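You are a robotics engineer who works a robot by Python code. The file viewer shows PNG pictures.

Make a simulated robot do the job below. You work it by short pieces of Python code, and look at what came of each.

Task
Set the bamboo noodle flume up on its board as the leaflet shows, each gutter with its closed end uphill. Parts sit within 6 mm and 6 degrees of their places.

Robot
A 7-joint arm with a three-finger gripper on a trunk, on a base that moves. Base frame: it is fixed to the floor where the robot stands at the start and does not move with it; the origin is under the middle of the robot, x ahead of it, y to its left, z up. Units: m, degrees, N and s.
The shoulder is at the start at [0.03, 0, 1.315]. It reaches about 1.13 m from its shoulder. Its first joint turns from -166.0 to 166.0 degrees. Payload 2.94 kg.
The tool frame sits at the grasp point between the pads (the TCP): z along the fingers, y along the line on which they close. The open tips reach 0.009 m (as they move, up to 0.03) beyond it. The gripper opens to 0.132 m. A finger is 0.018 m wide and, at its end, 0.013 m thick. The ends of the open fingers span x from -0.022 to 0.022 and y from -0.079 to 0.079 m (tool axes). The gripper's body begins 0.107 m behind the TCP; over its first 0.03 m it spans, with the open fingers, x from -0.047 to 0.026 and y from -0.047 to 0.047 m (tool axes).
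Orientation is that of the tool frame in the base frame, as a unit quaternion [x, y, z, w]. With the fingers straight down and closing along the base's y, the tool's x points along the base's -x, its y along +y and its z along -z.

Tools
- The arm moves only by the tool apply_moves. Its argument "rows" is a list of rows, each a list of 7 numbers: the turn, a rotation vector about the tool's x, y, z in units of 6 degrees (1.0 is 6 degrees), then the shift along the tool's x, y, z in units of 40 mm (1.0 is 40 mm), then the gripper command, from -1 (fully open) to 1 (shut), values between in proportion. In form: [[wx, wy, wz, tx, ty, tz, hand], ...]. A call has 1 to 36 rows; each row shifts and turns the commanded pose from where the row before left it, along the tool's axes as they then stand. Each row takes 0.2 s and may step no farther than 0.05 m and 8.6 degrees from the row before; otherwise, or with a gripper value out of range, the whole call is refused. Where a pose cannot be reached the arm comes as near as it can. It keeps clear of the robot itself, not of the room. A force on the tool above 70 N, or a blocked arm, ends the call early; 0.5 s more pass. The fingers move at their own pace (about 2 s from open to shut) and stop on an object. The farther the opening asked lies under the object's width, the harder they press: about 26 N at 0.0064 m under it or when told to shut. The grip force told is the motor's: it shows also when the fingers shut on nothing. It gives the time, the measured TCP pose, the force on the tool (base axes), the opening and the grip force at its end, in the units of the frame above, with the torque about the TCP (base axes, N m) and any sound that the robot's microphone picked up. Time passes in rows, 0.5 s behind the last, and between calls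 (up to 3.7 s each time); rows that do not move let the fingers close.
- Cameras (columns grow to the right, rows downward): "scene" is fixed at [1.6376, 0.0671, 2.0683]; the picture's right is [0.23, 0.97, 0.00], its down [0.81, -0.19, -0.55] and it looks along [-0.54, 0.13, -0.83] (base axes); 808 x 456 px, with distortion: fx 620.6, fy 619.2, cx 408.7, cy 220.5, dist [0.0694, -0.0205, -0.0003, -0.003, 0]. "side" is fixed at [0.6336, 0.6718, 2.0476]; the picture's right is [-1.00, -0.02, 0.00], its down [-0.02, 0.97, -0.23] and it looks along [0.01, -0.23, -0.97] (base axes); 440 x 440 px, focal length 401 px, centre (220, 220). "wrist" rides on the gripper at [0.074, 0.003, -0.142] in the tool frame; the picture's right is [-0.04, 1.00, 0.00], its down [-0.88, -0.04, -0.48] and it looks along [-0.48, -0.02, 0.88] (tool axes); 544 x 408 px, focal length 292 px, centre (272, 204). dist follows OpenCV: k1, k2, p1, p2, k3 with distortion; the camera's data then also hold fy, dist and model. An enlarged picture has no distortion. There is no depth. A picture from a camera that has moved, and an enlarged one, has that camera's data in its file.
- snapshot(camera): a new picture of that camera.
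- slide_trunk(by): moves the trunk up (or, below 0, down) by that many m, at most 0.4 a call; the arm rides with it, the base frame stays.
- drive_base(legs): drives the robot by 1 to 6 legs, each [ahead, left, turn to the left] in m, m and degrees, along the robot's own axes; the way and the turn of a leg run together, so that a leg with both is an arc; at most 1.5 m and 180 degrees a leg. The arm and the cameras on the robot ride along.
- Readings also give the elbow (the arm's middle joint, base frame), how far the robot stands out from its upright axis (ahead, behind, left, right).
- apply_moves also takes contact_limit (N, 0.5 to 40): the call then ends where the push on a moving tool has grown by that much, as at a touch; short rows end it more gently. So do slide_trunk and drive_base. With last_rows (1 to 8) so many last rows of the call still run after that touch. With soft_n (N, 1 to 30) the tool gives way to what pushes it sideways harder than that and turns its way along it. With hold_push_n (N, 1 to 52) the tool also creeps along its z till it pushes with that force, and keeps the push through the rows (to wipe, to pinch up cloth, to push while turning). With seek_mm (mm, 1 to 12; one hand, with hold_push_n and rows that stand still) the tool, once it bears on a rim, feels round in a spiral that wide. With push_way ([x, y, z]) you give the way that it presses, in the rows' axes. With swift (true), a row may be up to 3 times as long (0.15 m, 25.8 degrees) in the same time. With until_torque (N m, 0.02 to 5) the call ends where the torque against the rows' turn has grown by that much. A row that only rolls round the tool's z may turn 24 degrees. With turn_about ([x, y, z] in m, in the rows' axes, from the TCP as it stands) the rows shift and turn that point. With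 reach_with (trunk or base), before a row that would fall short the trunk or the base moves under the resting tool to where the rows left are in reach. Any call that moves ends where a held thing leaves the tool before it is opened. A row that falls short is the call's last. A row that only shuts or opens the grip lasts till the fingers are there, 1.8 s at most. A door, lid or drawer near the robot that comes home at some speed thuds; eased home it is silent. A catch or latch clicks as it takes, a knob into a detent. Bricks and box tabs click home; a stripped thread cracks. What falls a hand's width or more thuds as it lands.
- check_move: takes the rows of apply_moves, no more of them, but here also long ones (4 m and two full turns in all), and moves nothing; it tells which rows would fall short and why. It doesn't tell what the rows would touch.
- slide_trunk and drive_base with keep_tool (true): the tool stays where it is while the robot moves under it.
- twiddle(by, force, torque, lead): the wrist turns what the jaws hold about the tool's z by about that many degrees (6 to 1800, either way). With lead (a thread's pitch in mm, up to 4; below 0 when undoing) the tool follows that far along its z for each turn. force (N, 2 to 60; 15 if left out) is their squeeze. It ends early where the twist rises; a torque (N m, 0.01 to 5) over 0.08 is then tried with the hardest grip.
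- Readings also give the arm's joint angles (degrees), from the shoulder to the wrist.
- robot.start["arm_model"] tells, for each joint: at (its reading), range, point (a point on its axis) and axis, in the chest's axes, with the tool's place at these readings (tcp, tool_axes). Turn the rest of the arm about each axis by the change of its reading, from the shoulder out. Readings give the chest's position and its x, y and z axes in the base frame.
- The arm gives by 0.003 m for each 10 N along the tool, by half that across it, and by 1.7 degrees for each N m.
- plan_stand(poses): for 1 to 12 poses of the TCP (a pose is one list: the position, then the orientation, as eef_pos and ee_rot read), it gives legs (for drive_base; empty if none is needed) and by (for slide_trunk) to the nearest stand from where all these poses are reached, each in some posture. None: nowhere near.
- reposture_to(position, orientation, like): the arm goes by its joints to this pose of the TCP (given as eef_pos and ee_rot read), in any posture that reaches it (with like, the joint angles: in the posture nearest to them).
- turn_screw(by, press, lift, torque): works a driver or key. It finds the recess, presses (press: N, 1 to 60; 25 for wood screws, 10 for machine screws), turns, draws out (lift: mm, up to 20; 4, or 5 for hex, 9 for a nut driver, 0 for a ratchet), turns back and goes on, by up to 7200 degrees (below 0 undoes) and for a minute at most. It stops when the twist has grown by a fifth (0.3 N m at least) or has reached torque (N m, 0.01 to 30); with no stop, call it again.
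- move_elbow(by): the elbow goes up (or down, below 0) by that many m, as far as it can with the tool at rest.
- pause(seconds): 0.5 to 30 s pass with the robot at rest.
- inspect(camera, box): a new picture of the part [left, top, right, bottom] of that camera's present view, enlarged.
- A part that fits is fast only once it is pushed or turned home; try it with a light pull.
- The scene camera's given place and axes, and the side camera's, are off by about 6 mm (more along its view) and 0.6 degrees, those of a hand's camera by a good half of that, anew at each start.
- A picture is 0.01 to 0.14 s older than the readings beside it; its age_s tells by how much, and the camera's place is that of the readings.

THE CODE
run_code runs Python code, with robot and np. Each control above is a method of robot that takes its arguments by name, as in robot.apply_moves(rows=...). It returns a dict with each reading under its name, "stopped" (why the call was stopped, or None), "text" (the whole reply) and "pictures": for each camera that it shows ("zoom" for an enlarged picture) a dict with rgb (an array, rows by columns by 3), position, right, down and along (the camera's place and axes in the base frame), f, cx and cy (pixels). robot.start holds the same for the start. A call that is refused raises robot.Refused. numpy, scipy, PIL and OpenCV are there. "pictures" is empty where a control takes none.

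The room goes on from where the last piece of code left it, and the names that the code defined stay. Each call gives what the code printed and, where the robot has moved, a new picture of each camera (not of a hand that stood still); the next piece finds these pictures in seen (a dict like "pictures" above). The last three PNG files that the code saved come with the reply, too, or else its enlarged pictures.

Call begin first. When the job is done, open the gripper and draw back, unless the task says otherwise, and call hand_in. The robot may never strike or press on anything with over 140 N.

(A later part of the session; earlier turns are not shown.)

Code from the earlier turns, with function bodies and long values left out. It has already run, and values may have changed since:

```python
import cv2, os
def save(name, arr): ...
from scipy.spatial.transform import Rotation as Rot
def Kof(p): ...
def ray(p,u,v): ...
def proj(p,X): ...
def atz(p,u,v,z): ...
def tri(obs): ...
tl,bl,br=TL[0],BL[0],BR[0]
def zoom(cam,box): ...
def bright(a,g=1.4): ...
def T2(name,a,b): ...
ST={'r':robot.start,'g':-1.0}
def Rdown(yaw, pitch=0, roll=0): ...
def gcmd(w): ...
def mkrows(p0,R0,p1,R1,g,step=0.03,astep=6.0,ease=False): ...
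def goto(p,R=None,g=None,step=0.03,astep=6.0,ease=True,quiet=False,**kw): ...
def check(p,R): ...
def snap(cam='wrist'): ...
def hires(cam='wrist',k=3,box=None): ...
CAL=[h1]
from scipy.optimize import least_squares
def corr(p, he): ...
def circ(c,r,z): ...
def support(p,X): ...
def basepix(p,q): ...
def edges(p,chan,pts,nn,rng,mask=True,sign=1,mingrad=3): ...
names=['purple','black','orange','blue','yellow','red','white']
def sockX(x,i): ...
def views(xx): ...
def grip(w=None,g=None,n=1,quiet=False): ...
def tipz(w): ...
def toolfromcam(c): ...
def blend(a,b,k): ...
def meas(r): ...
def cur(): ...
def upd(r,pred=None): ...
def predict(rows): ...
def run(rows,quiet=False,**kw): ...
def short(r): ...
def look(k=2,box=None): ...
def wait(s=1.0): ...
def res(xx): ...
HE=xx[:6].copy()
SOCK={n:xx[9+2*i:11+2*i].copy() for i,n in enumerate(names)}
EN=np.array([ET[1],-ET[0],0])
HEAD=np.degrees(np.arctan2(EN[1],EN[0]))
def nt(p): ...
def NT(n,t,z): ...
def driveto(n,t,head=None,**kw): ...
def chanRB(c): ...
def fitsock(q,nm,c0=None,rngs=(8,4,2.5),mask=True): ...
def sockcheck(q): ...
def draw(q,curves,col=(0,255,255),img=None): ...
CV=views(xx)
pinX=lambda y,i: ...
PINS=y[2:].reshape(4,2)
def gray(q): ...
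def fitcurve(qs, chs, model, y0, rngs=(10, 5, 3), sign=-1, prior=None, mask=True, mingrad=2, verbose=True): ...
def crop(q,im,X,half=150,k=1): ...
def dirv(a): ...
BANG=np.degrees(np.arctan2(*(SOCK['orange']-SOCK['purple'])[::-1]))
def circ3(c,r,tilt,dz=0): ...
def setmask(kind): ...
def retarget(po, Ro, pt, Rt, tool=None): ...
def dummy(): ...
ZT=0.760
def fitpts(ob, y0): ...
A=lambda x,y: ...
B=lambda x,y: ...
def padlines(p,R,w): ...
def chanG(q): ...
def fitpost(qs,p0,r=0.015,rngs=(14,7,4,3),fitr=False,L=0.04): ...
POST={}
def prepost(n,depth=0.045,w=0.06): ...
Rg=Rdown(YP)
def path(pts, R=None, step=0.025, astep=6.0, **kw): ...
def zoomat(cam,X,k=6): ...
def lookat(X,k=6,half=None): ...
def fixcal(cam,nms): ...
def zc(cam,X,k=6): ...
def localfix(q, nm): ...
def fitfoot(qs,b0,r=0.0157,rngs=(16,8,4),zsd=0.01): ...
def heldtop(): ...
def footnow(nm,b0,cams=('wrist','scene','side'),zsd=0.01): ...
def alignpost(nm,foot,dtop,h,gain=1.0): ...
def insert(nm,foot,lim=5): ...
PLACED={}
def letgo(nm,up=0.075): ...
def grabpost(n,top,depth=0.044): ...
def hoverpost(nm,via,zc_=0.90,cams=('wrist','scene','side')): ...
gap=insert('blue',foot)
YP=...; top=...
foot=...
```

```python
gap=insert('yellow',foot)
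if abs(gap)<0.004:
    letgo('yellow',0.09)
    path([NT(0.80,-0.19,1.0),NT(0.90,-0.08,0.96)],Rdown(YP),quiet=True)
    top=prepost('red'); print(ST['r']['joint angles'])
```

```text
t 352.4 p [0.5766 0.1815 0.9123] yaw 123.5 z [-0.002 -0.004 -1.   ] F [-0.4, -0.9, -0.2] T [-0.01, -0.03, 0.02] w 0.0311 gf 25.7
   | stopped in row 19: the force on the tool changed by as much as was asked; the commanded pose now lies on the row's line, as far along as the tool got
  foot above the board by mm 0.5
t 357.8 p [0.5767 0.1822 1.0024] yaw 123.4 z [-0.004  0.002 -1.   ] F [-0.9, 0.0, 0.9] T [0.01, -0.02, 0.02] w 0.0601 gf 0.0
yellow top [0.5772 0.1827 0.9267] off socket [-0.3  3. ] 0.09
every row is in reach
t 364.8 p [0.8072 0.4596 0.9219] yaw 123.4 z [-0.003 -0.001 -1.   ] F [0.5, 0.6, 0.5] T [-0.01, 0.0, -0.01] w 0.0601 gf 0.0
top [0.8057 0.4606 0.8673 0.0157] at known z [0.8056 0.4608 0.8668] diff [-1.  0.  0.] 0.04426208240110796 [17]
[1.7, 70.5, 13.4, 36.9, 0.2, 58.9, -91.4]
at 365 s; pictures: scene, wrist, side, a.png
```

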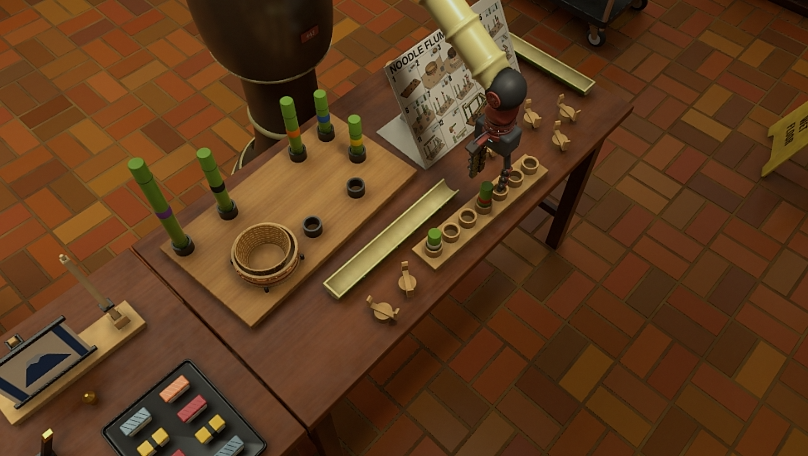

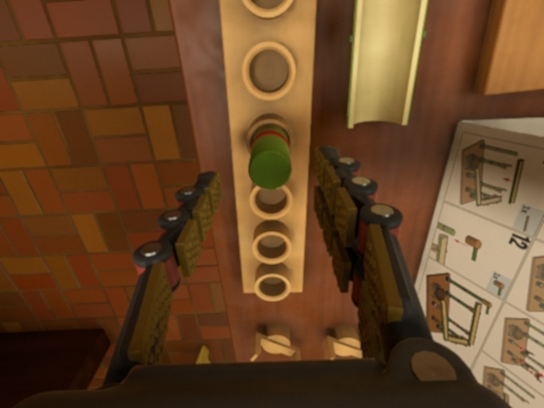

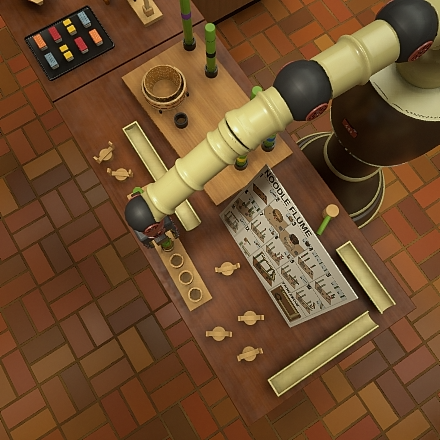

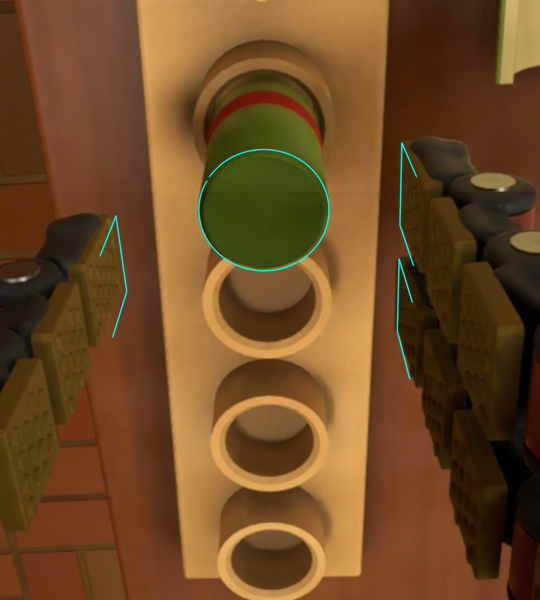

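```python
if grabpost('red',(top+POST['red'][:3])/2,depth=0.036):
    p=cur()[0]; goto(p+[0,0,0.03]-0.06*EN,quiet=True)
    foot=hoverpost('red',[(0.78,-0.24)],zc_=0.87)
```

```text
t 371.3 p [0.8043 0.4629 0.859 ] yaw 124.1 z [ 0.006  0.003 -1.   ] F [-0.4, 0.8, 0.3] T [-0.03, 0.0, 0.01] w 0.0312 gf 26.1
   | mean force: [0.13, -0.1, 0.15]
t 374.2 p [0.8044 0.4619 0.9049] yaw 124.1 z [ 0.006  0.003 -1.   ] F [-0.3, -0.2, -0.6] T [0.03, 0.06, 0.0] w 0.0312 gf 25.6
t 382.1 p [0.6891 0.1578 0.9126] yaw 123.7 z [-0.003  0.004 -1.   ] F [0.3, 0.2, 0.0] T [-0.02, 0.0, 0.0] w 0.0312 gf 25.8
  wrist fix [0.1 1. ] 0.23
  foot-socket [ 0.5 -0.5 17.7] 0.27 [15, 15, 15]
  lean deg 1.11 L 0.0892
  wrist fix [0.5 2.2] 0.22
  foot-socket [-0.2 -0.4  7.5] 0.22 [15, 15, 15]
at 384 s; pictures: scene, wrist, side, a.png
```

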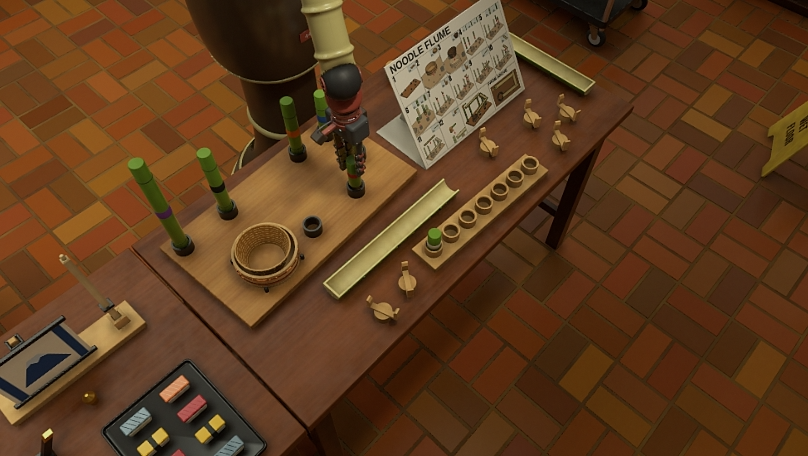

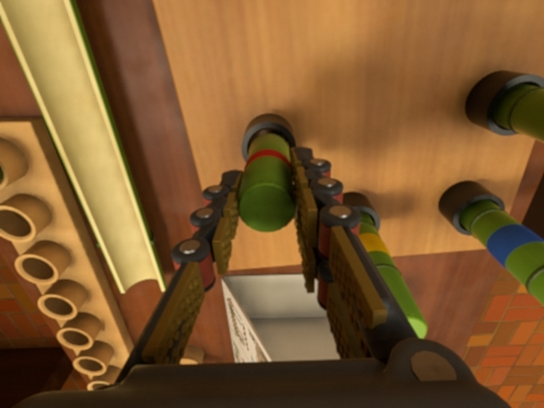

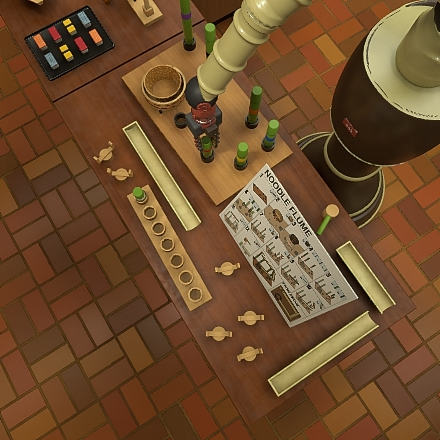

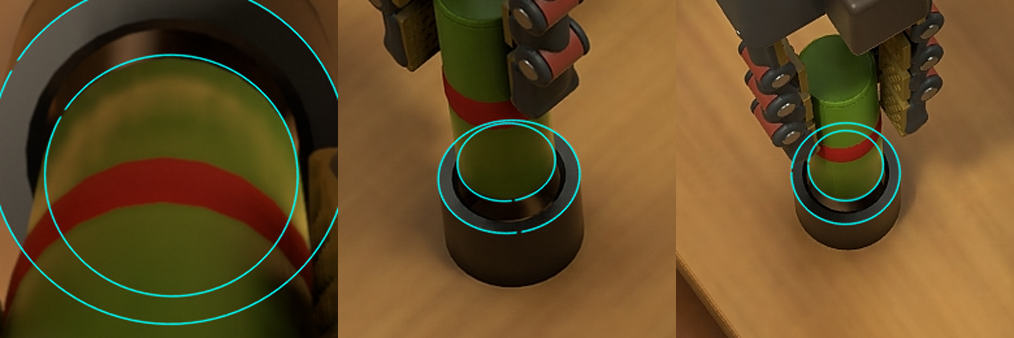

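```python
gap=insert('red',foot)
if abs(gap)<0.004:
    letgo('red',0.09)
    path([NT(0.80,-0.25,1.04)],Rdown(YP),quiet=True)
    r=upd(robot.slide_trunk(by=-0.07)); look(1)
    top=prepost('white'); print(ST['r']['joint angles'])
```

```text
t 388.5 p [0.6903 0.1562 0.8664] yaw 123.7 z [-0.011  0.022 -1.   ] F [-1.1, 0.7, -0.3] T [-0.01, 0.08, -0.04] w 0.0312 gf 25.9
   | stopped in row 19: the force on the tool changed by as much as was asked; the commanded pose now lies on the row's line, as far along as the tool got
  foot above the board by mm 0.1
t 393.8 p [0.6895 0.156  0.9571] yaw 123.5 z [-0.005  0.021 -1.   ] F [-0.2, 0.5, -0.8] T [0.0, 0.01, 0.0] w 0.0597 gf 0.0
red top [0.6889 0.1566 0.8719] off socket [0.1 0.5] 0.01
every row is in reach
t 399.8 p [0.9014 0.3078 0.9053] yaw 123.7 z [-0.003 -0.001 -1.   ] F [0.4, -0.1, 0.7] T [0.0, 0.03, 0.0] w 0.0597 gf 0.1
top [0.8986 0.3067 0.8521 0.0157] at known z [0.8983 0.3073 0.8505] diff [-3.7  0.7  0. ] 0.17209014547842116 [17]
[14.0, 71.2, 10.0, 33.3, -0.1, 65.3, -103.6]
at 400 s; pictures: scene, wrist, side, a.png
```

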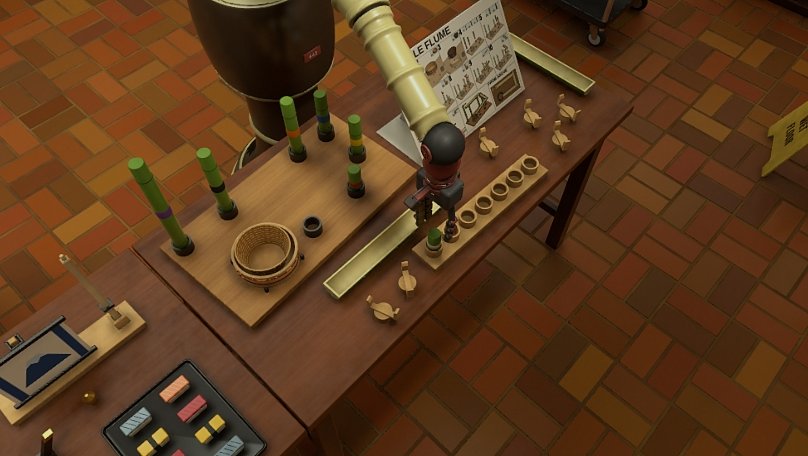

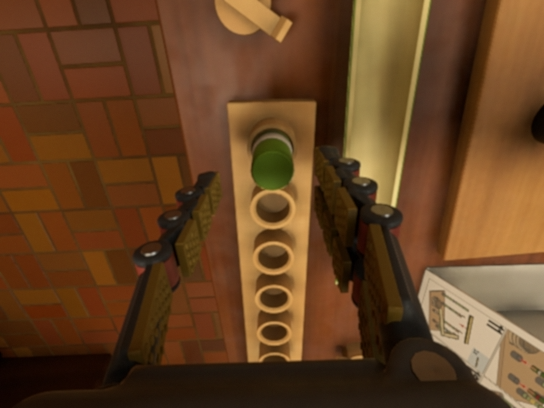

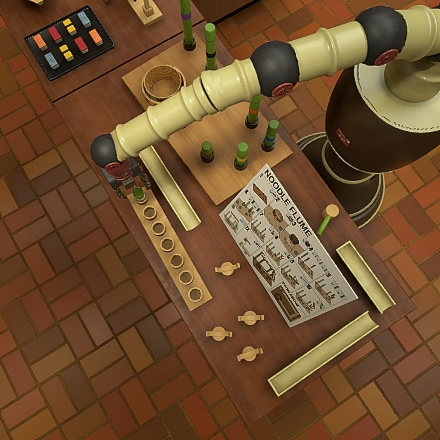

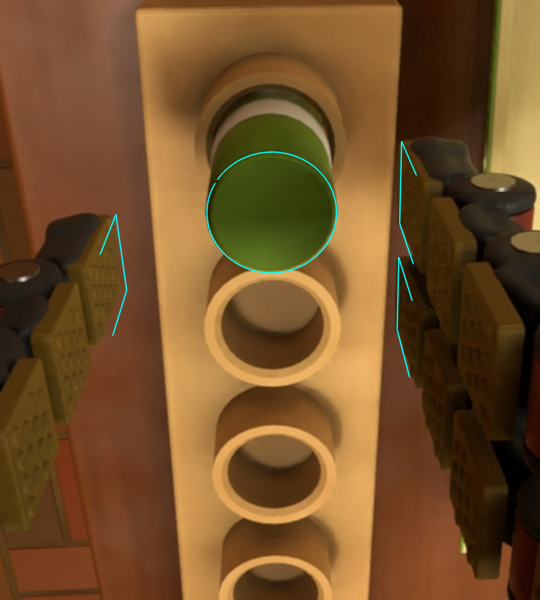

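```python
if grabpost('white',0.8*top+0.2*POST['white'][:3],depth=0.031):
    p=cur()[0]; goto(p+[0,0,0.03]-0.06*EN,quiet=True)
    foot=hoverpost('white',[(0.78,-0.36)],zc_=0.865)
```

```text
t 406.6 p [0.8979 0.3093 0.85  ] yaw 123.5 z [-0.004 -0.003 -1.   ] F [-0.1, -0.4, 0.3] T [-0.02, -0.03, 0.01] w 0.0312 gf 26.1
   | mean force: [0.14, 0.3, 0.17]
t 409.5 p [0.8976 0.3099 0.8943] yaw 123.5 z [-0.004 -0.003 -1.   ] F [1.0, -0.1, 0.4] T [0.02, 0.04, 0.01] w 0.0312 gf 26.3
t 417.4 p [0.7811 0.0345 0.8993] yaw 124.1 z [ 0.005  0.004 -1.   ] F [-0.5, 0.3, -0.8] T [0.01, -0.01, -0.03] w 0.0312 gf 26.0
  wrist fix [1.4 0.7] 0.26
  foot-socket [ 0.5 -1.2 16.3] 0.25 [15, 15, 15]
  lean deg 0.93 L 0.0733
  wrist fix [-0.  -0.4] 0.26
  foot-socket [ 0.4 -0.8  7.9] 0.27 [15, 15, 15]
at 419 s; pictures: scene, wrist, side, a.png
```

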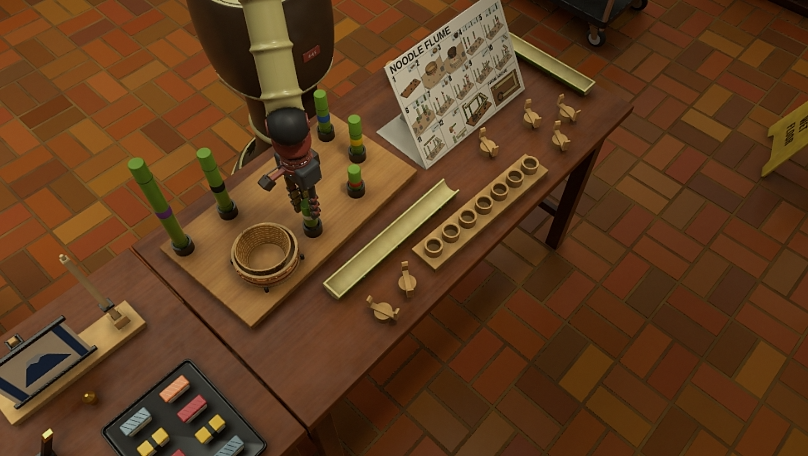

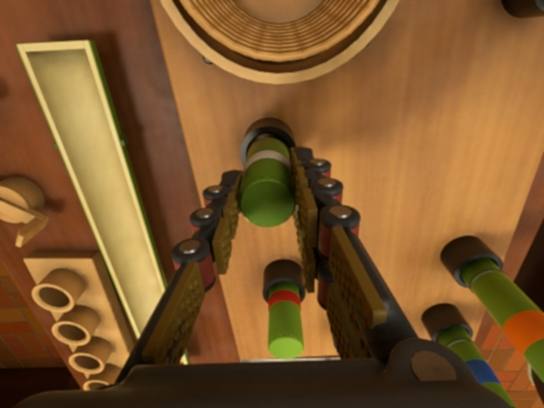

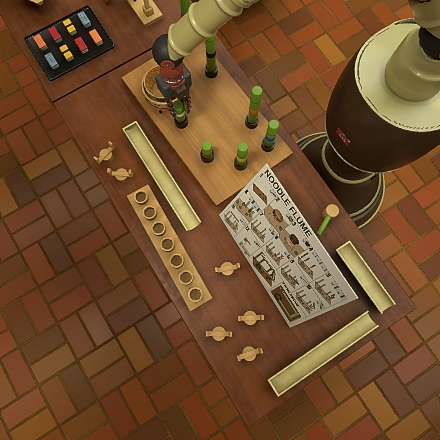

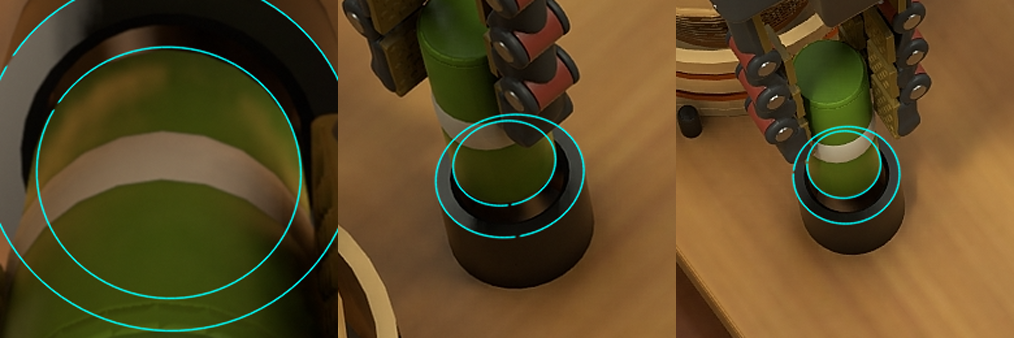

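```python
gap=insert('white',foot)
if abs(gap)<0.004:
    letgo('white',0.09)
    path([(NT(0.72,-0.38,1.02),Rdown(HEAD+45))],quiet=True)
    goto(NT(0.80,-0.40,0.93),Rdown(HEAD-10),g=-1)
    setmask('open')
    qa=lookat(NT(0.92,-0.40,0.79),4,(110,70))
    z=zc('scene',NT(0.92,-0.40,0.79))
    save('a.png',qa['rgb']); save('b.png',z['rgb'])
print(PLACED)
```

```text
t 424.3 p [0.7819 0.0342 0.8547] yaw 124.1 z [-0.001  0.019 -1.   ] F [0.3, -0.7, 0.6] T [-0.09, 0.0, -0.02] w 0.0312 gf 26.5
   | stopped in row 19: the force on the tool changed by as much as was asked; the commanded pose now lies on the row's line, as far along as the tool got
  foot above the board by mm -0.2
t 429.5 p [0.78   0.0338 0.9434] yaw 124.1 z [-0.003  0.02  -1.   ] F [0.3, 0.7, -0.5] T [0.03, 0.05, 0.02] w 0.0602 gf 0.0
white top [0.7819 0.0353 0.8552] off socket [0.2 1.8] 0.05
t 435.0 p [0.8887 0.1114 0.9304] yaw 23.4 z [-0.     0.002 -1.   ] F [-0.2, -0.4, 0.7] T [0.02, 0.01, -0.01] w 0.1315 gf 0.1
{'purple': array([ 0.7667, -0.2692,  1.1056]), 'black': array([ 0.6854, -0.1618,  1.0101]), 'orange': array([0.5416, 0.028 , 0.9849]), 'blue': array([0.4865, 0.1107, 0.9377]), 'yellow': array([0.5775, 0.1797, 0.9267]), 'red': array([0.6888, 0.1561, 0.8719]), 'white': array([0.7817, 0.0335, 0.8552])}
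at 435 s; pictures: scene, wrist, side, a.png, b.png
```

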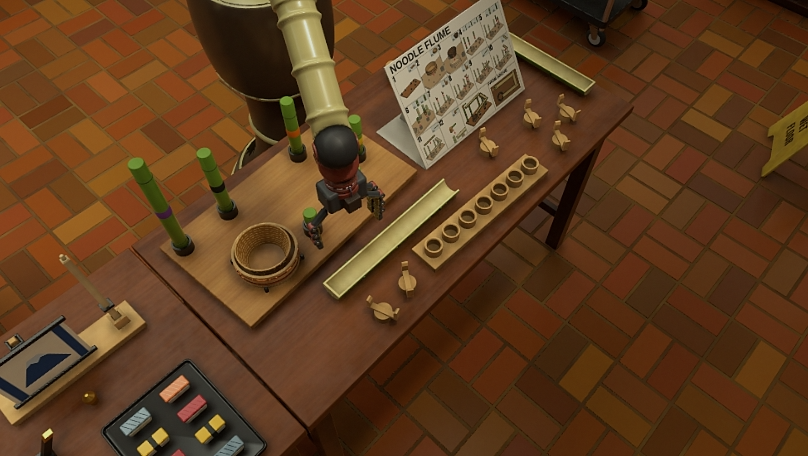

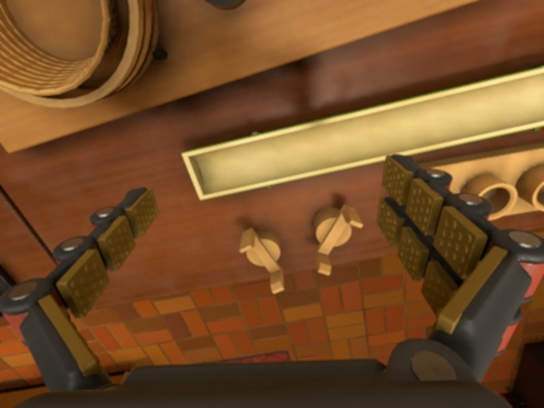

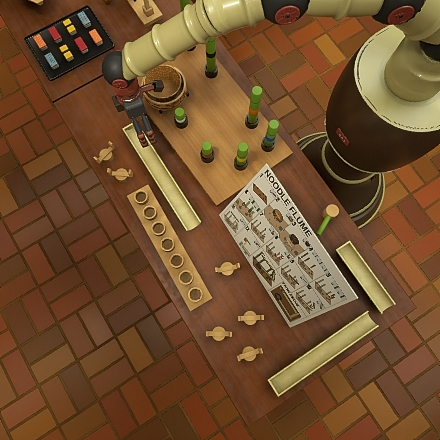

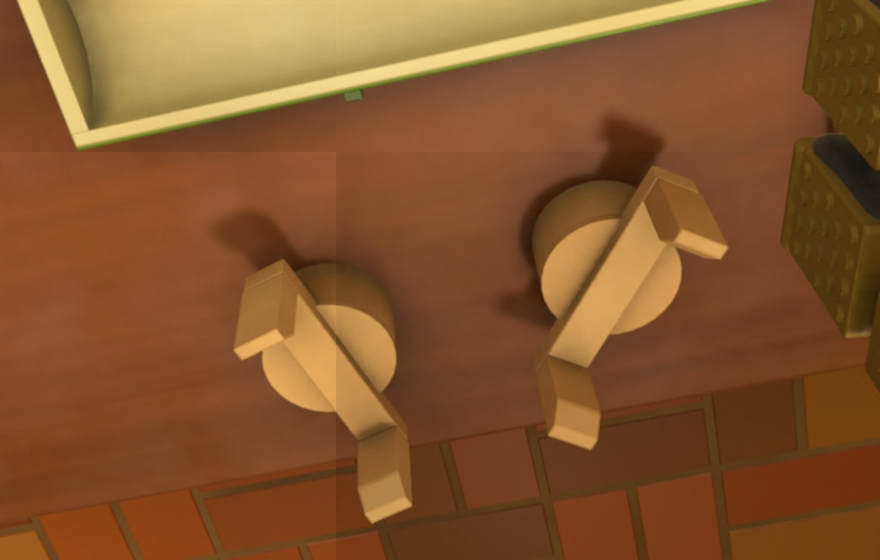

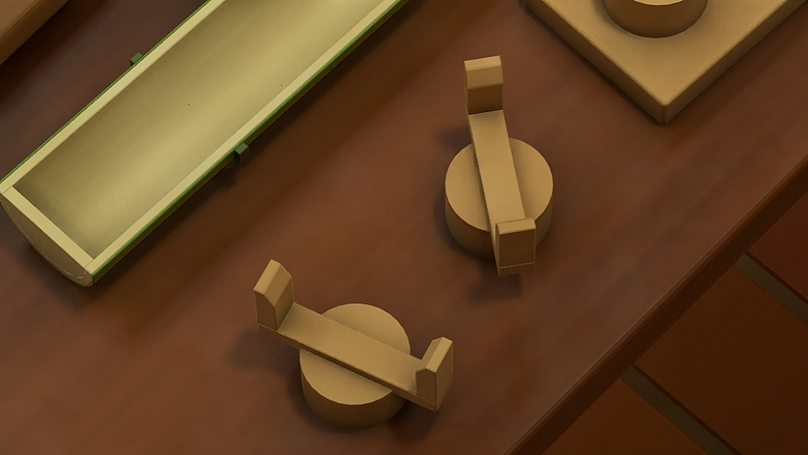

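```python
zs=zc('side',NT(0.92,-0.40,0.79))
for nm,ob in {'B cap top':[(qa,612,274),(z,499,182)],'A cap top':[(qa,329,352),(z,355,353)],
 'B near-robot prong top':[(qa,702,245),(z,483,62)],'B far prong top':[(qa,571,441),(z,517,228)],
 'A near prong top':[(qa,260,345),(z,265,277)],'A far prong top':[(qa,391,513),(z,444,354)]}.items():
    X,e=tri(ob); print(nm,X,e)
SP={'rc':0.021,'hc':0.022,'a':0.037,'b':0.006,'hb':0.027,'hp':0.055,'pt':0.008}
def saddle_lines(c,ang,P=SP,R0=None):
    # c: centre of the cap's underside; ang: direction of the bar
    R=Rot.from_euler('z',ang,degrees=True); R=R if R0 is None else R0*R
    L=[circ([0,0],P['rc'],P['hc']),circ([0,0],P['rc'],0)]
    a,b=P['a'],P['b']
    rect=lambda x0,x1,z:np.array([[x0,-b,z],[x1,-b,z],[x1,b,z],[x0,b,z],[x0,-b,z]])
    L+=[rect(-a,a,P['hb']),rect(a-0.004,a,P['hp']),rect(-a,-a+0.004,P['hp'])]
    for s in(-1,1):
        for t in(-1,1): L.append(np.array([[s*a,t*b,P['hc']],[s*a,t*b,P['hp']]]))
    return [np.array(c)+R.apply(l) for l in L]
save('a.png',zs['rgb'])
```

```text
B cap top [0.9718 0.2255 0.7817] [0.2, 0.2]
A cap top [1.03   0.1565 0.78  ] [0.2, 0.2]
B near-robot prong top [0.9371 0.2269 0.8158] [0.3, 0.3]
B far prong top [1.0096 0.2238 0.8155] [0.4, 0.4]
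A near prong top [1.0087 0.1287 0.815 ] [1.2, 1.2]
A far prong top [1.0542 0.1859 0.8153] [0.2, 0.2]
at 435 s; pictures: a.png
```

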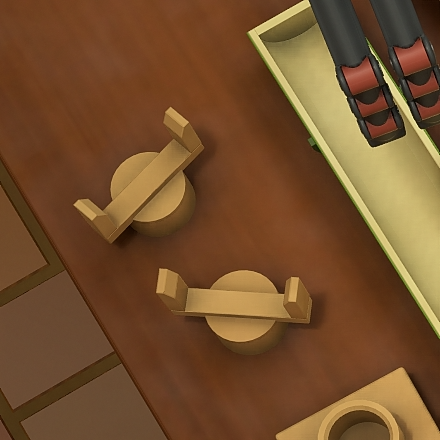

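```python
SP={'rc':0.0215,'hc':0.021,'a':0.0385,'b':0.007,'hb':0.026,'hp':0.0555}
SB=(np.array([0.9730,0.2254,ZT]),-2.4); SA=(np.array([1.0310,0.1570,ZT]),51.5)
ims=[]
for c,a in (SB,SA):
    ims.append(np.hstack([crop(q,draw(q,saddle_lines(c,a,SP)),c+[0,0,0.028],h,k) for q,h,k in ((qa,150,1.5),(z,125,1.8),(zs,90,2.5))]))
save('a.png',np.vstack(ims))
```

```text
at 435 s; pictures: a.png
```

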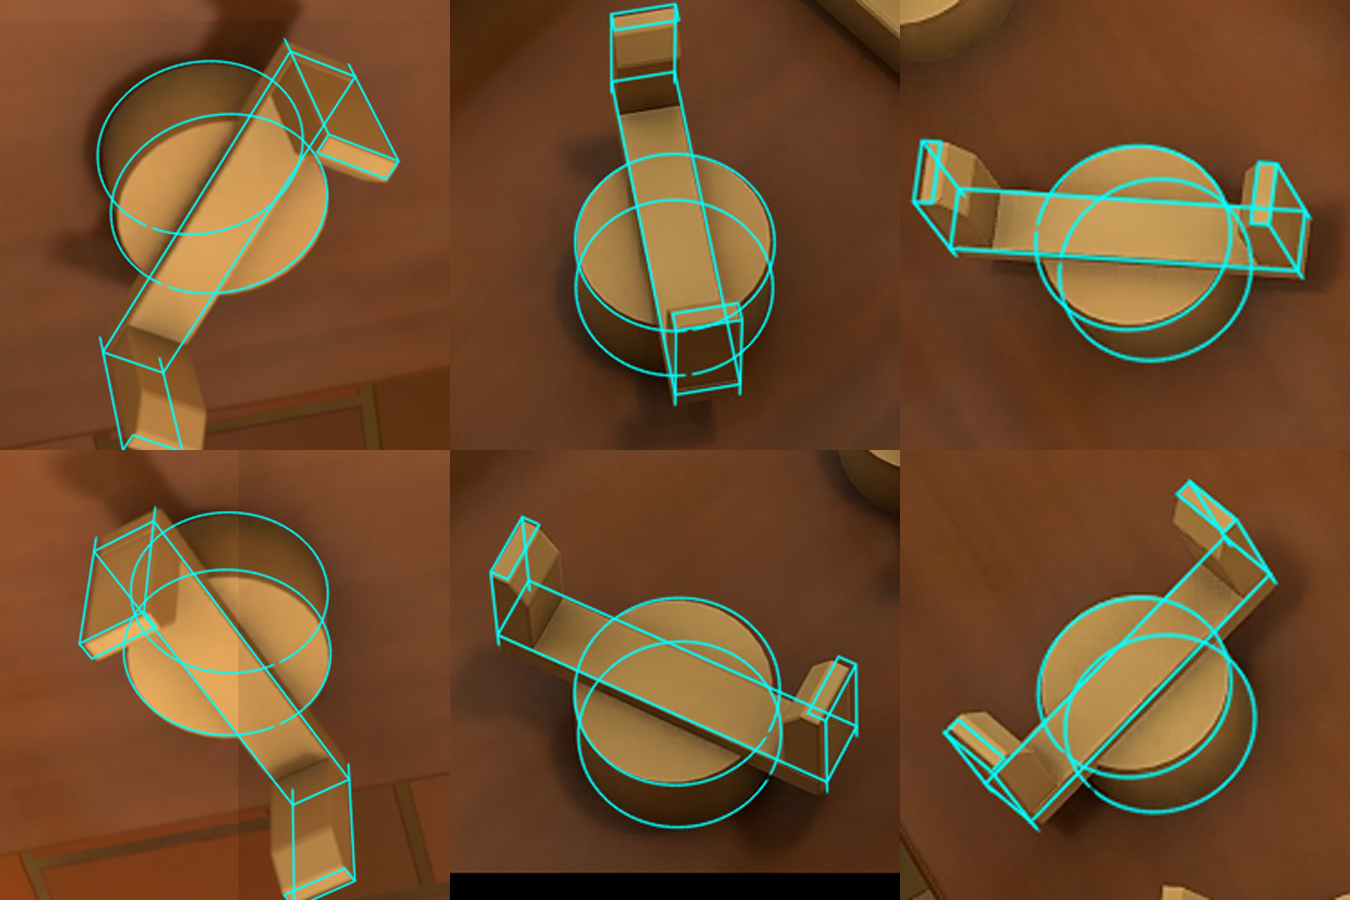

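```python
SP['rc']=0.0208
path([(NT(0.80,-0.30,1.0),Rdown(HEAD)),(NT(0.80,-0.12,1.05),Rdown(HEAD))],quiet=True)
r=driveto(0.078,0.08)
zq=zc('side',NT(0.84,0.23,0.79),3.5)
goto(NT(0.84,0.22,1.0),Rdown(HEAD+90),quiet=True)
print(ST['r']['joint angles'])
Rv=Rdown(HEAD+150); pv=NT(0.82,0.27,0.93); print(check(pv,Rv))
goto(pv,Rv); print(ST['r']['joint angles'])
ctr=tl+0.82*(br-bl)+0.85*(bl-tl)
ql=lookat(ctr,6,(90,68))
save('a.png',ql['rgb']); save('b.png',zq['rgb'])
```

```text
t 441.3 p [0.6656 0.4441 1.0479] yaw 33.7 z [ 0.  0. -1.] F [0.8, -0.6, -0.7] T [0.04, 0.02, 0.0] w 0.1315 gf 0.0
base n,t [0.0746 0.0821] head 34.1 out [0.777, 0.274, 0.27, 0.272]
[-10.9, 43.1, 21.7, 58.9, -0.4, 56.0, -78.4]
every row is in reach
t 448.5 p [0.5311 0.6817 0.9287] yaw -176.2 z [ 0.    -0.004 -1.   ] F [-0.8, -0.1, 0.6] T [0.02, -0.03, -0.01] w 0.1315 gf 0.2
[-14.8, 46.7, 24.1, 58.8, -0.2, 50.2, -134.7]
at 448 s; pictures: scene, wrist, side, a.png, b.png
```

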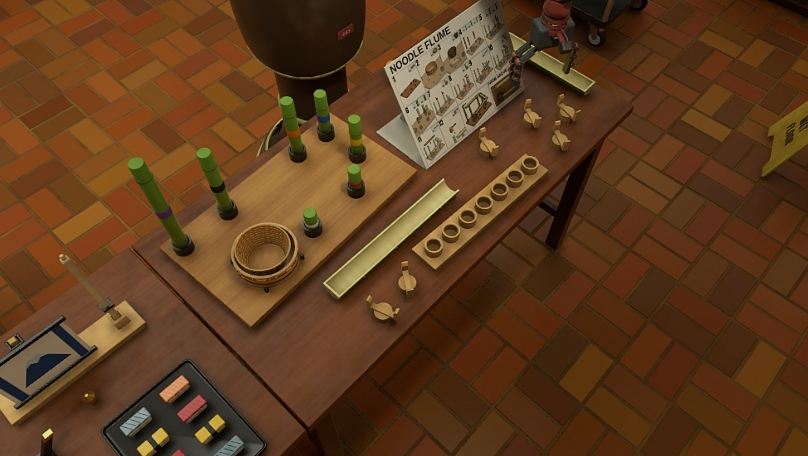

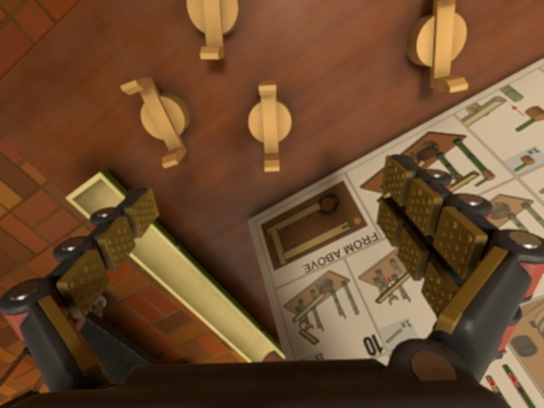

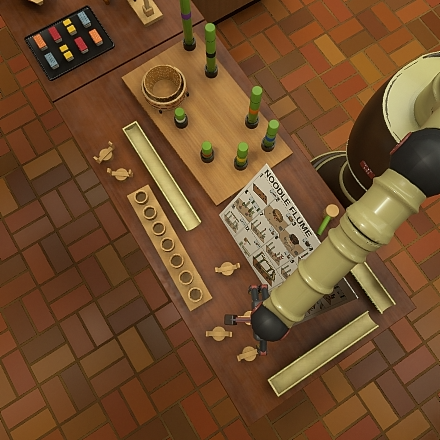

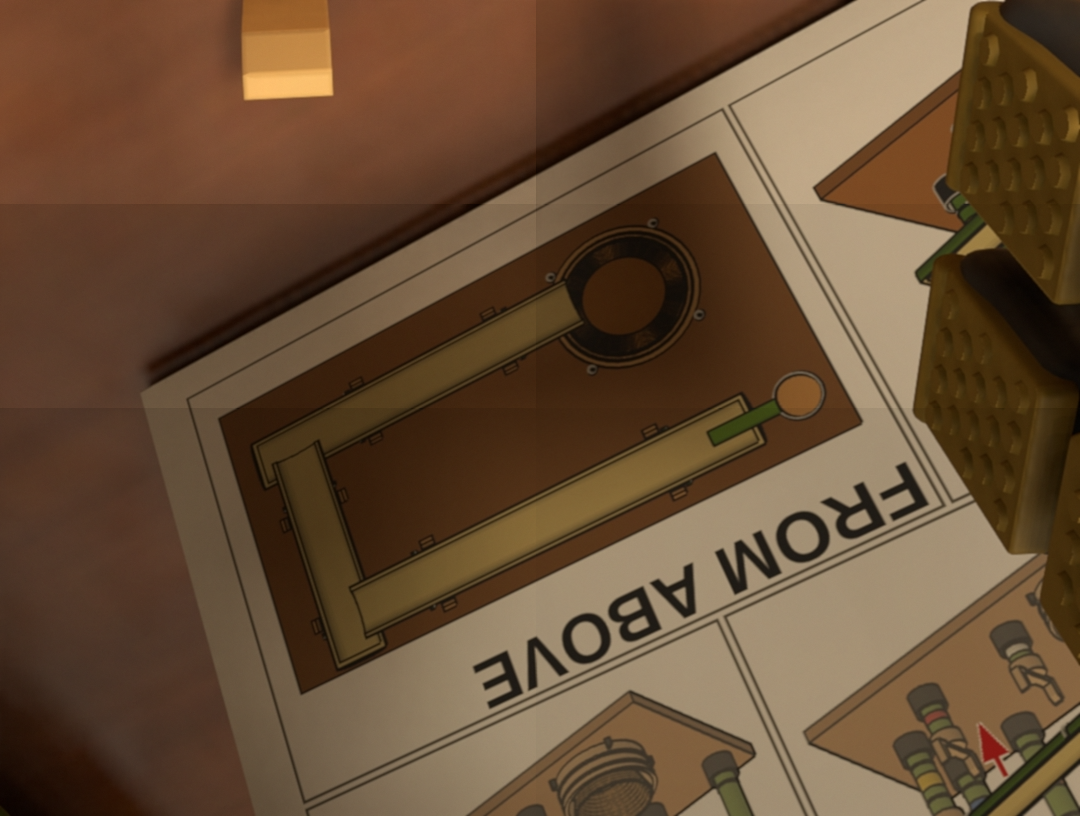

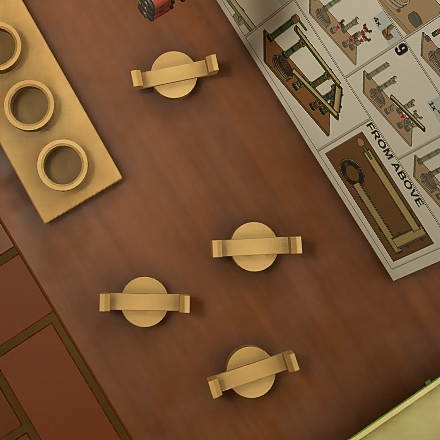

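```python
EU=dirv(BANG); EV=dirv(BANG-90); O=np.r_[SOCK['purple'],0]
def uv(p): d=np.r_[p[:2],0]-O; return np.array([d@EU,d@EV])
def UV(u,v,z): return O+u*EU+v*EV+np.array([0,0,z])
for n in names: print(n,(uv(SOCK[n])*1000).round(1))
print('pins',[(uv(p)*1000).round(1) for p in PINS])
q=corr(CAL[0],HE)
cs=[atz(q,u,v,0.7823) for u,v in [(55,251),(1309,55)]]+[atz(CV[7],298,695,0.7823)]
print([(uv(c)*1000).round(1) for c in cs])
src=np.float32([(863,422),(302,694),(218,418),(716,152)])-0.5
u0,u1=uv(cs[0])[0]*1000,uv(cs[1])[0]*1000; v0=(uv(cs[0])[1]+uv(cs[1])[1])*500; v1=uv(cs[2])[1]*1000
k=2.5; ox,oy=60,70
dst=np.float32([(u0,v0),(u1,v0),(u1,v1),(u0,v1)]); dst=(dst+np.float32([ox,oy]))*k
Hm=cv2.getPerspectiveTransform(src,dst)
plan=cv2.warpPerspective(bright(ql['rgb'],1.7),Hm,(1560,900),flags=cv2.INTER_CUBIC)
im=plan.copy()
for p in list(SOCK.values())+list(PINS):
    cv2.drawMarker(im,tuple(((uv(p)*1000+[ox,oy])*k).round().astype(int)),(0,255,255),cv2.MARKER_CROSS,14,1)
save('a.png',im)
```

```text
purple [0. 0.]
black [134.6   0.1]
orange [372.8  -0. ]
blue [472.   6.]
yellow [472.  120.2]
red [386.  194.7]
white [232.2 194.7]
pins [array([ 46.3, 118.3]), array([159.4, 118.2]), array([ 46.2, 231.1]), array([159.3, 231.2])]
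[array([-32.5, -50.4]), array([540.5, -49.7]), array([-36.1, 268.3])]
at 448 s; pictures: a.png
```

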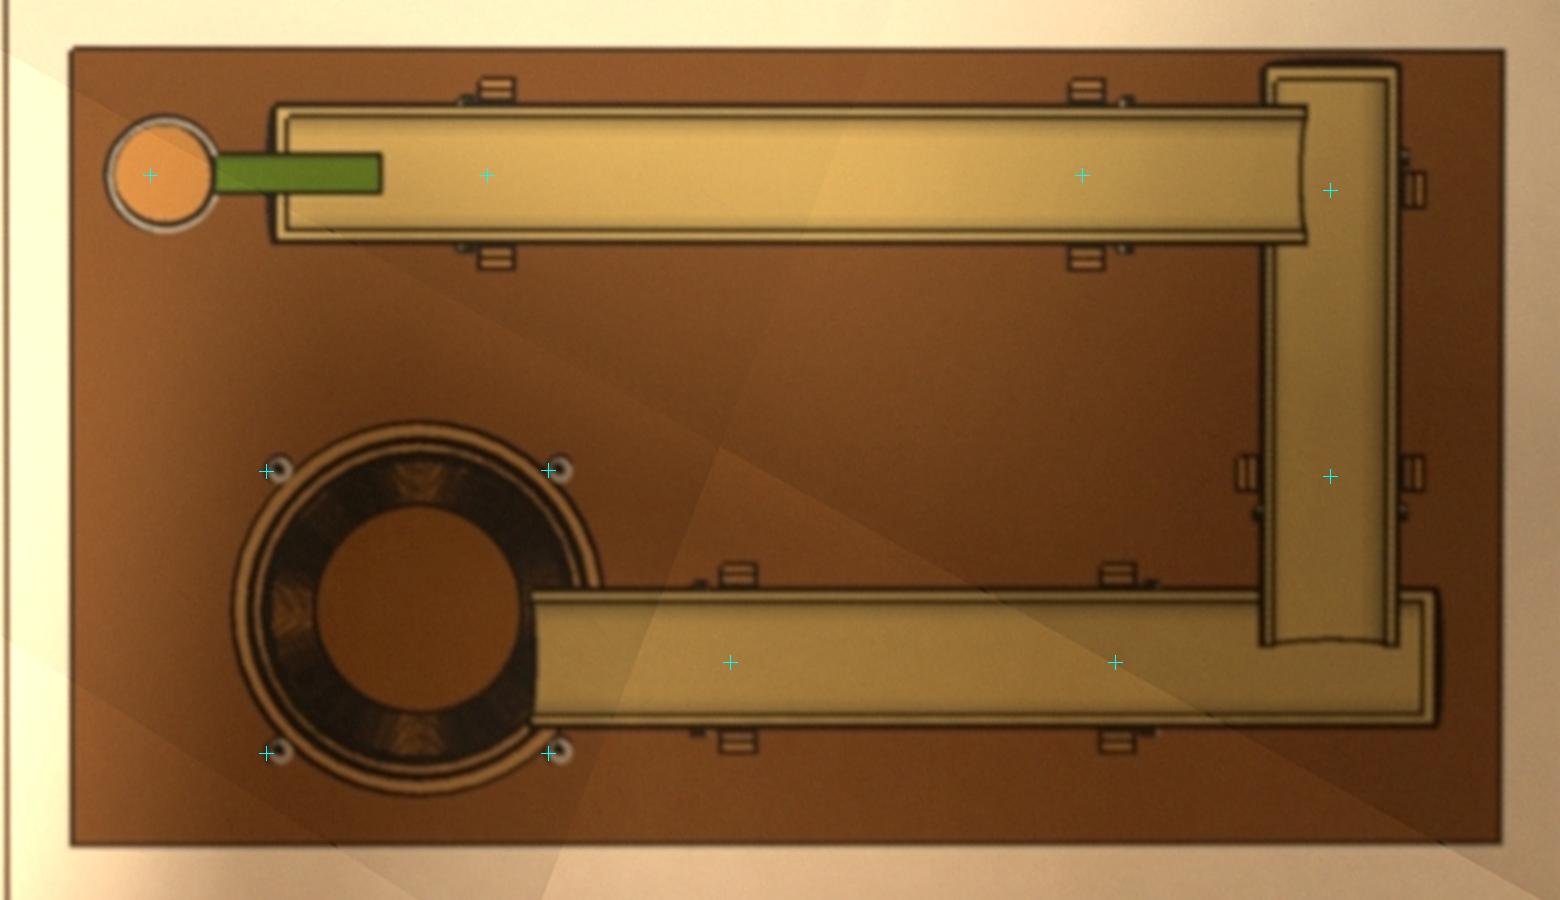

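```python
def seg(a,b,n): return np.linspace(a,b,n)
def saddle_feats(P=SP):
    F=[]
    for s in (1,-1):
        th=np.radians(np.linspace(32,148,12))*s
        F.append(np.c_[P['rc']*np.cos(th),P['rc']*np.sin(th),np.full(12,P['hc'])])
        F.append(seg([-0.024,s*P['b'],P['hb']],[0.024,s*P['b'],P['hb']],8))
        F.append(seg([s*P['a'],-0.005,P['hp']],[s*P['a'],0.005,P['hp']],5))
        for t in (1,-1):
            F.append(seg([s*(P['a']-0.0035),t*P['b'],P['hp']],[s*(P['a']-0.0005),t*P['b'],P['hp']],3))
            F.append(seg([s*(P['a']-0.0085),t*P['b'],P['hp']-0.009],[s*(P['a']-0.0048),t*P['b'],P['hp']-0.0015],3))
    return F
def fitmodel(qs,model,y0,rngs,prior=None,mask=False,mingrad=1.5,chan=gray,sign=0):
    y=np.array(y0,float); chs=[chan(q) for q in qs]
    for rng in rngs:
        ob=[]; M=model(y)
        for j,(q,ch) in enumerate(zip(qs,chs)):
            pxmm=q['f']/((M[0][0]-q['position'])@q['along'])/1000
            for i,X in enumerate(M):
                a=proj(q,X)-0.5; t=np.gradient(a,axis=0); n=np.c_[t[:,1],-t[:,0]]; n/=np.linalg.norm(n,axis=1)[:,None]+1e-9
                e,ok=edges(q,ch,a,n,max(2,rng*pxmm),mask and q.get('tcp') is not None,sign,mingrad); ob.append((j,i,e,n,ok,pxmm))
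        def rs(y):
            M=model(y)
            return np.concatenate([((((proj(qs[j],M[i])-0.5)-e)*n).sum(1)/k)[ok] for j,i,e,n,ok,k in ob]+([prior(y)] if prior else []))
        s=least_squares(rs,y,loss='cauchy',f_scale=.3,x_scale=.001); y=s.x
    return y,round(float(np.median(abs(s.fun))),2),len(s.fun)
SF=saddle_feats()
def fitsaddle(qs,c,ang,rngs=(3,2,1.2,0.8),freez=False,mask=False):
    c=np.array(c,float)
    model=lambda y:[y[:3]+Rot.from_euler('z',y[3]).apply(f) for f in SF]
    y,m,n=fitmodel(qs,model,np.r_[c,np.radians(ang)],rngs,prior=lambda y:[(y[2]-c[2])/(0.003 if freez else 0.00002)*0.3],mask=mask)
    return y[:3],np.degrees(y[3]),m,n
SAD={}
for nm,(p1,p2) in {'S1':((136,80),(213,65)),'S2':((217,246),(297,245)),'S3':((104,303),(186,304)),'S4':((212,388),(293,360))}.items():
    a,b=atz(zq,*p1,0.8155),atz(zq,*p2,0.8155); c=(a+b)/2; c[2]=ZT
    ang=np.degrees(np.arctan2(*(a-b)[1::-1]))
    qs=[zc('side',c+[0,0,.03]),zc('scene',c+[0,0,.03])]
    r_=fitsaddle([zq],c,ang); print(nm,c,round(ang,1),r_,nt(r_[0])); SAD[nm]=r_[:2]
save('a.png',cv2.resize(draw(zq,sum([saddle_lines(*SAD[n],SP) for n in SAD],[])),None,fx=1.6,fy=1.6))
```

```text
S1 [0.615  0.5307 0.76  ] 12.5 (array([0.6147, 0.5287, 0.76  ]), np.float64(12.73417186011633), 0.19, 75) [0.8047 0.0991]
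S2 [0.542  0.6758 0.76  ] 2.1 (array([0.5417, 0.6769, 0.76  ]), np.float64(3.9755203814593014), 0.19, 75) [0.8262 0.2629]
S3 [0.6359 0.7255 0.76  ] 0.7 (array([0.6362, 0.7256, 0.76  ]), np.float64(0.33574364676054863), 0.21, 75) [0.9317 0.2511]
S4 [0.5449 0.7797 0.76  ] 19.5 (array([0.5436, 0.7813, 0.76  ]), np.float64(19.06293677793753), 0.21, 74) [0.8856 0.3487]
at 448 s; pictures: a.png
```

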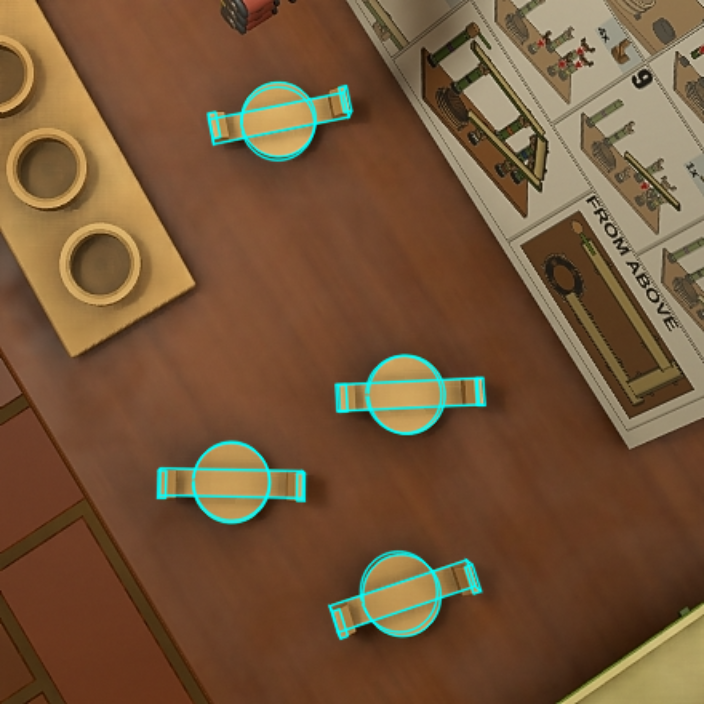

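```python
def presaddle(nm,flip=False,w=0.062):
    c,ang=SAD[nm]; yaw=ang+(180 if flip else 0)
    goto(np.r_[c[:2],0.865],Rdown(yaw),g=gcmd(w),step=0.02,quiet=True)
    setmask(w); q=lookat(c+[0,0,0.025],3,(90,100))
    r_=fitsaddle([q],c,ang,rngs=(4,2.5,1.2,0.8)); print(nm,r_,'diff',((r_[0]-c)*1000).round(1),round(r_[1]-ang,1))
    SAD[nm]=r_[:2]; save('a.png',draw(q,saddle_lines(*r_[:2],SP)))
    print(ST['r']['joint angles'])
path([(NT(0.84,0.20,1.0),Rdown(HEAD+90)),(NT(0.82,0.10,0.96),Rdown(12.7))],quiet=True)
presaddle('S1')
```

```text
S1 (array([0.6152, 0.5299, 0.76  ]), np.float64(12.57964963613241), 0.16, 69) diff [0.5 1.2 0. ] -0.2
[-1.4, 46.0, 29.1, 63.6, 0.1, 40.9, 22.7]
at 458 s; pictures: scene, wrist, side, a.png
```

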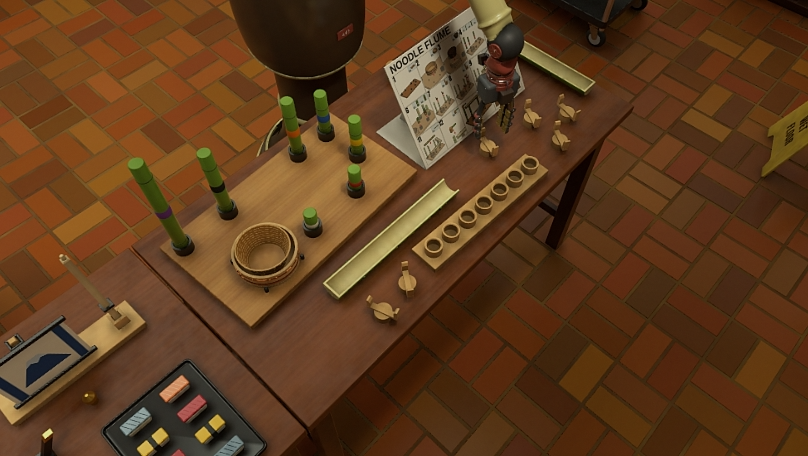

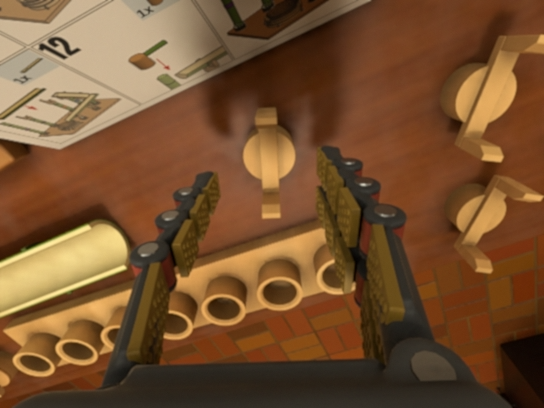

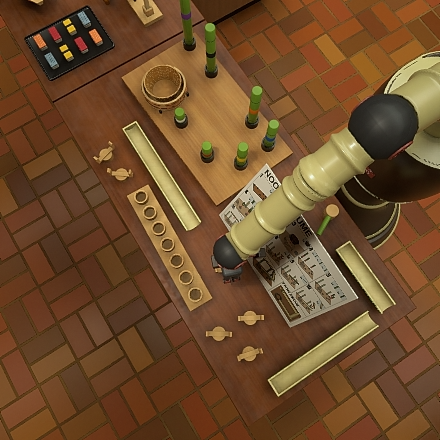

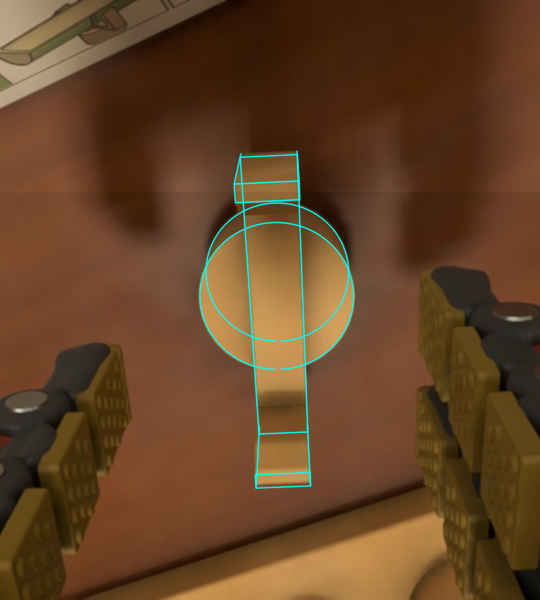

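```python
def grabsaddle(nm,flip=False):
    c,ang=SAD[nm]; yaw=ang+(180 if flip else 0); pg=np.r_[c[:2],0.7945]
    r=goto(pg,Rdown(yaw),step=0.008,contact_limit=4,quiet=True)
    if r['stopped']: return False
    q=lookat(c+[0,0,0.025],3,(90,100)); r_=fitsaddle([q],c,ang,rngs=(2.5,1.2,0.8),freez=True); print(' low',((r_[0]-c)*1000).round(1),round(r_[1]-ang,1),r_[2:])
    if np.linalg.norm((r_[0]-c)[:2])<0.004: goto(np.r_[r_[0][:2],pg[2]+np.clip(r_[0][2]-ZT,-0.001,0.002)],Rdown(yaw),ease=False,quiet=True)
    grip(0.046,n=1,quiet=True); r=grip(g=1,n=3)
    p,R=cur(); goto(p+[0,0,0.06],R,step=0.01,quiet=True)
    return 0.038<r['grip_width']<0.044
def inhand(z0=0.0345):
    q=look(3,[182,90,362,290]); p,R=toolfromcam(q['raw'])
    F=Rot.from_euler('x',180,degrees=True)
    pose=lambda y:(p+R.apply(y[:3]),R*Rot.from_rotvec(y[3:6])*F)
    model=lambda y:[pose(y)[0]+pose(y)[1].apply(f) for f in SF]
    y,m,n=fitmodel([q],model,[0,0,z0,0,0,0],(3,2,1.2,0.8),prior=lambda y:np.r_[(y[2]-z0)/0.002,y[3:5]/0.02]*0.3)
    print(' in hand mm',(y[:3]*1000).round(1),'deg',np.degrees(y[3:]).round(1),m,n)
    ST['held']=(y[:3],Rot.from_rotvec(y[3:6])*F)
    c,Ro=pose(y); return draw(q,saddle_lines(c,0,SP,Ro))
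if grabsaddle('S1'): save('a.png',inhand())
```

```text
low [ 2.   0.5 -1.8] 0.1 (0.12, 63)
t 464.3 p [0.6161 0.5313 0.7927] yaw 12.3 z [-0.     0.002 -1.   ] F [0.3, 0.5, -0.2] T [-0.01, -0.01, 0.0] w 0.0413 gf 24.9
   | mean force: [-0.05, 0.07, -0.05]
 in hand mm [ 1.5 -0.3 32.1] deg [-0.1 -0.1 -0.5] 0.1 71
at 467 s; pictures: scene, wrist, side, a.png
```

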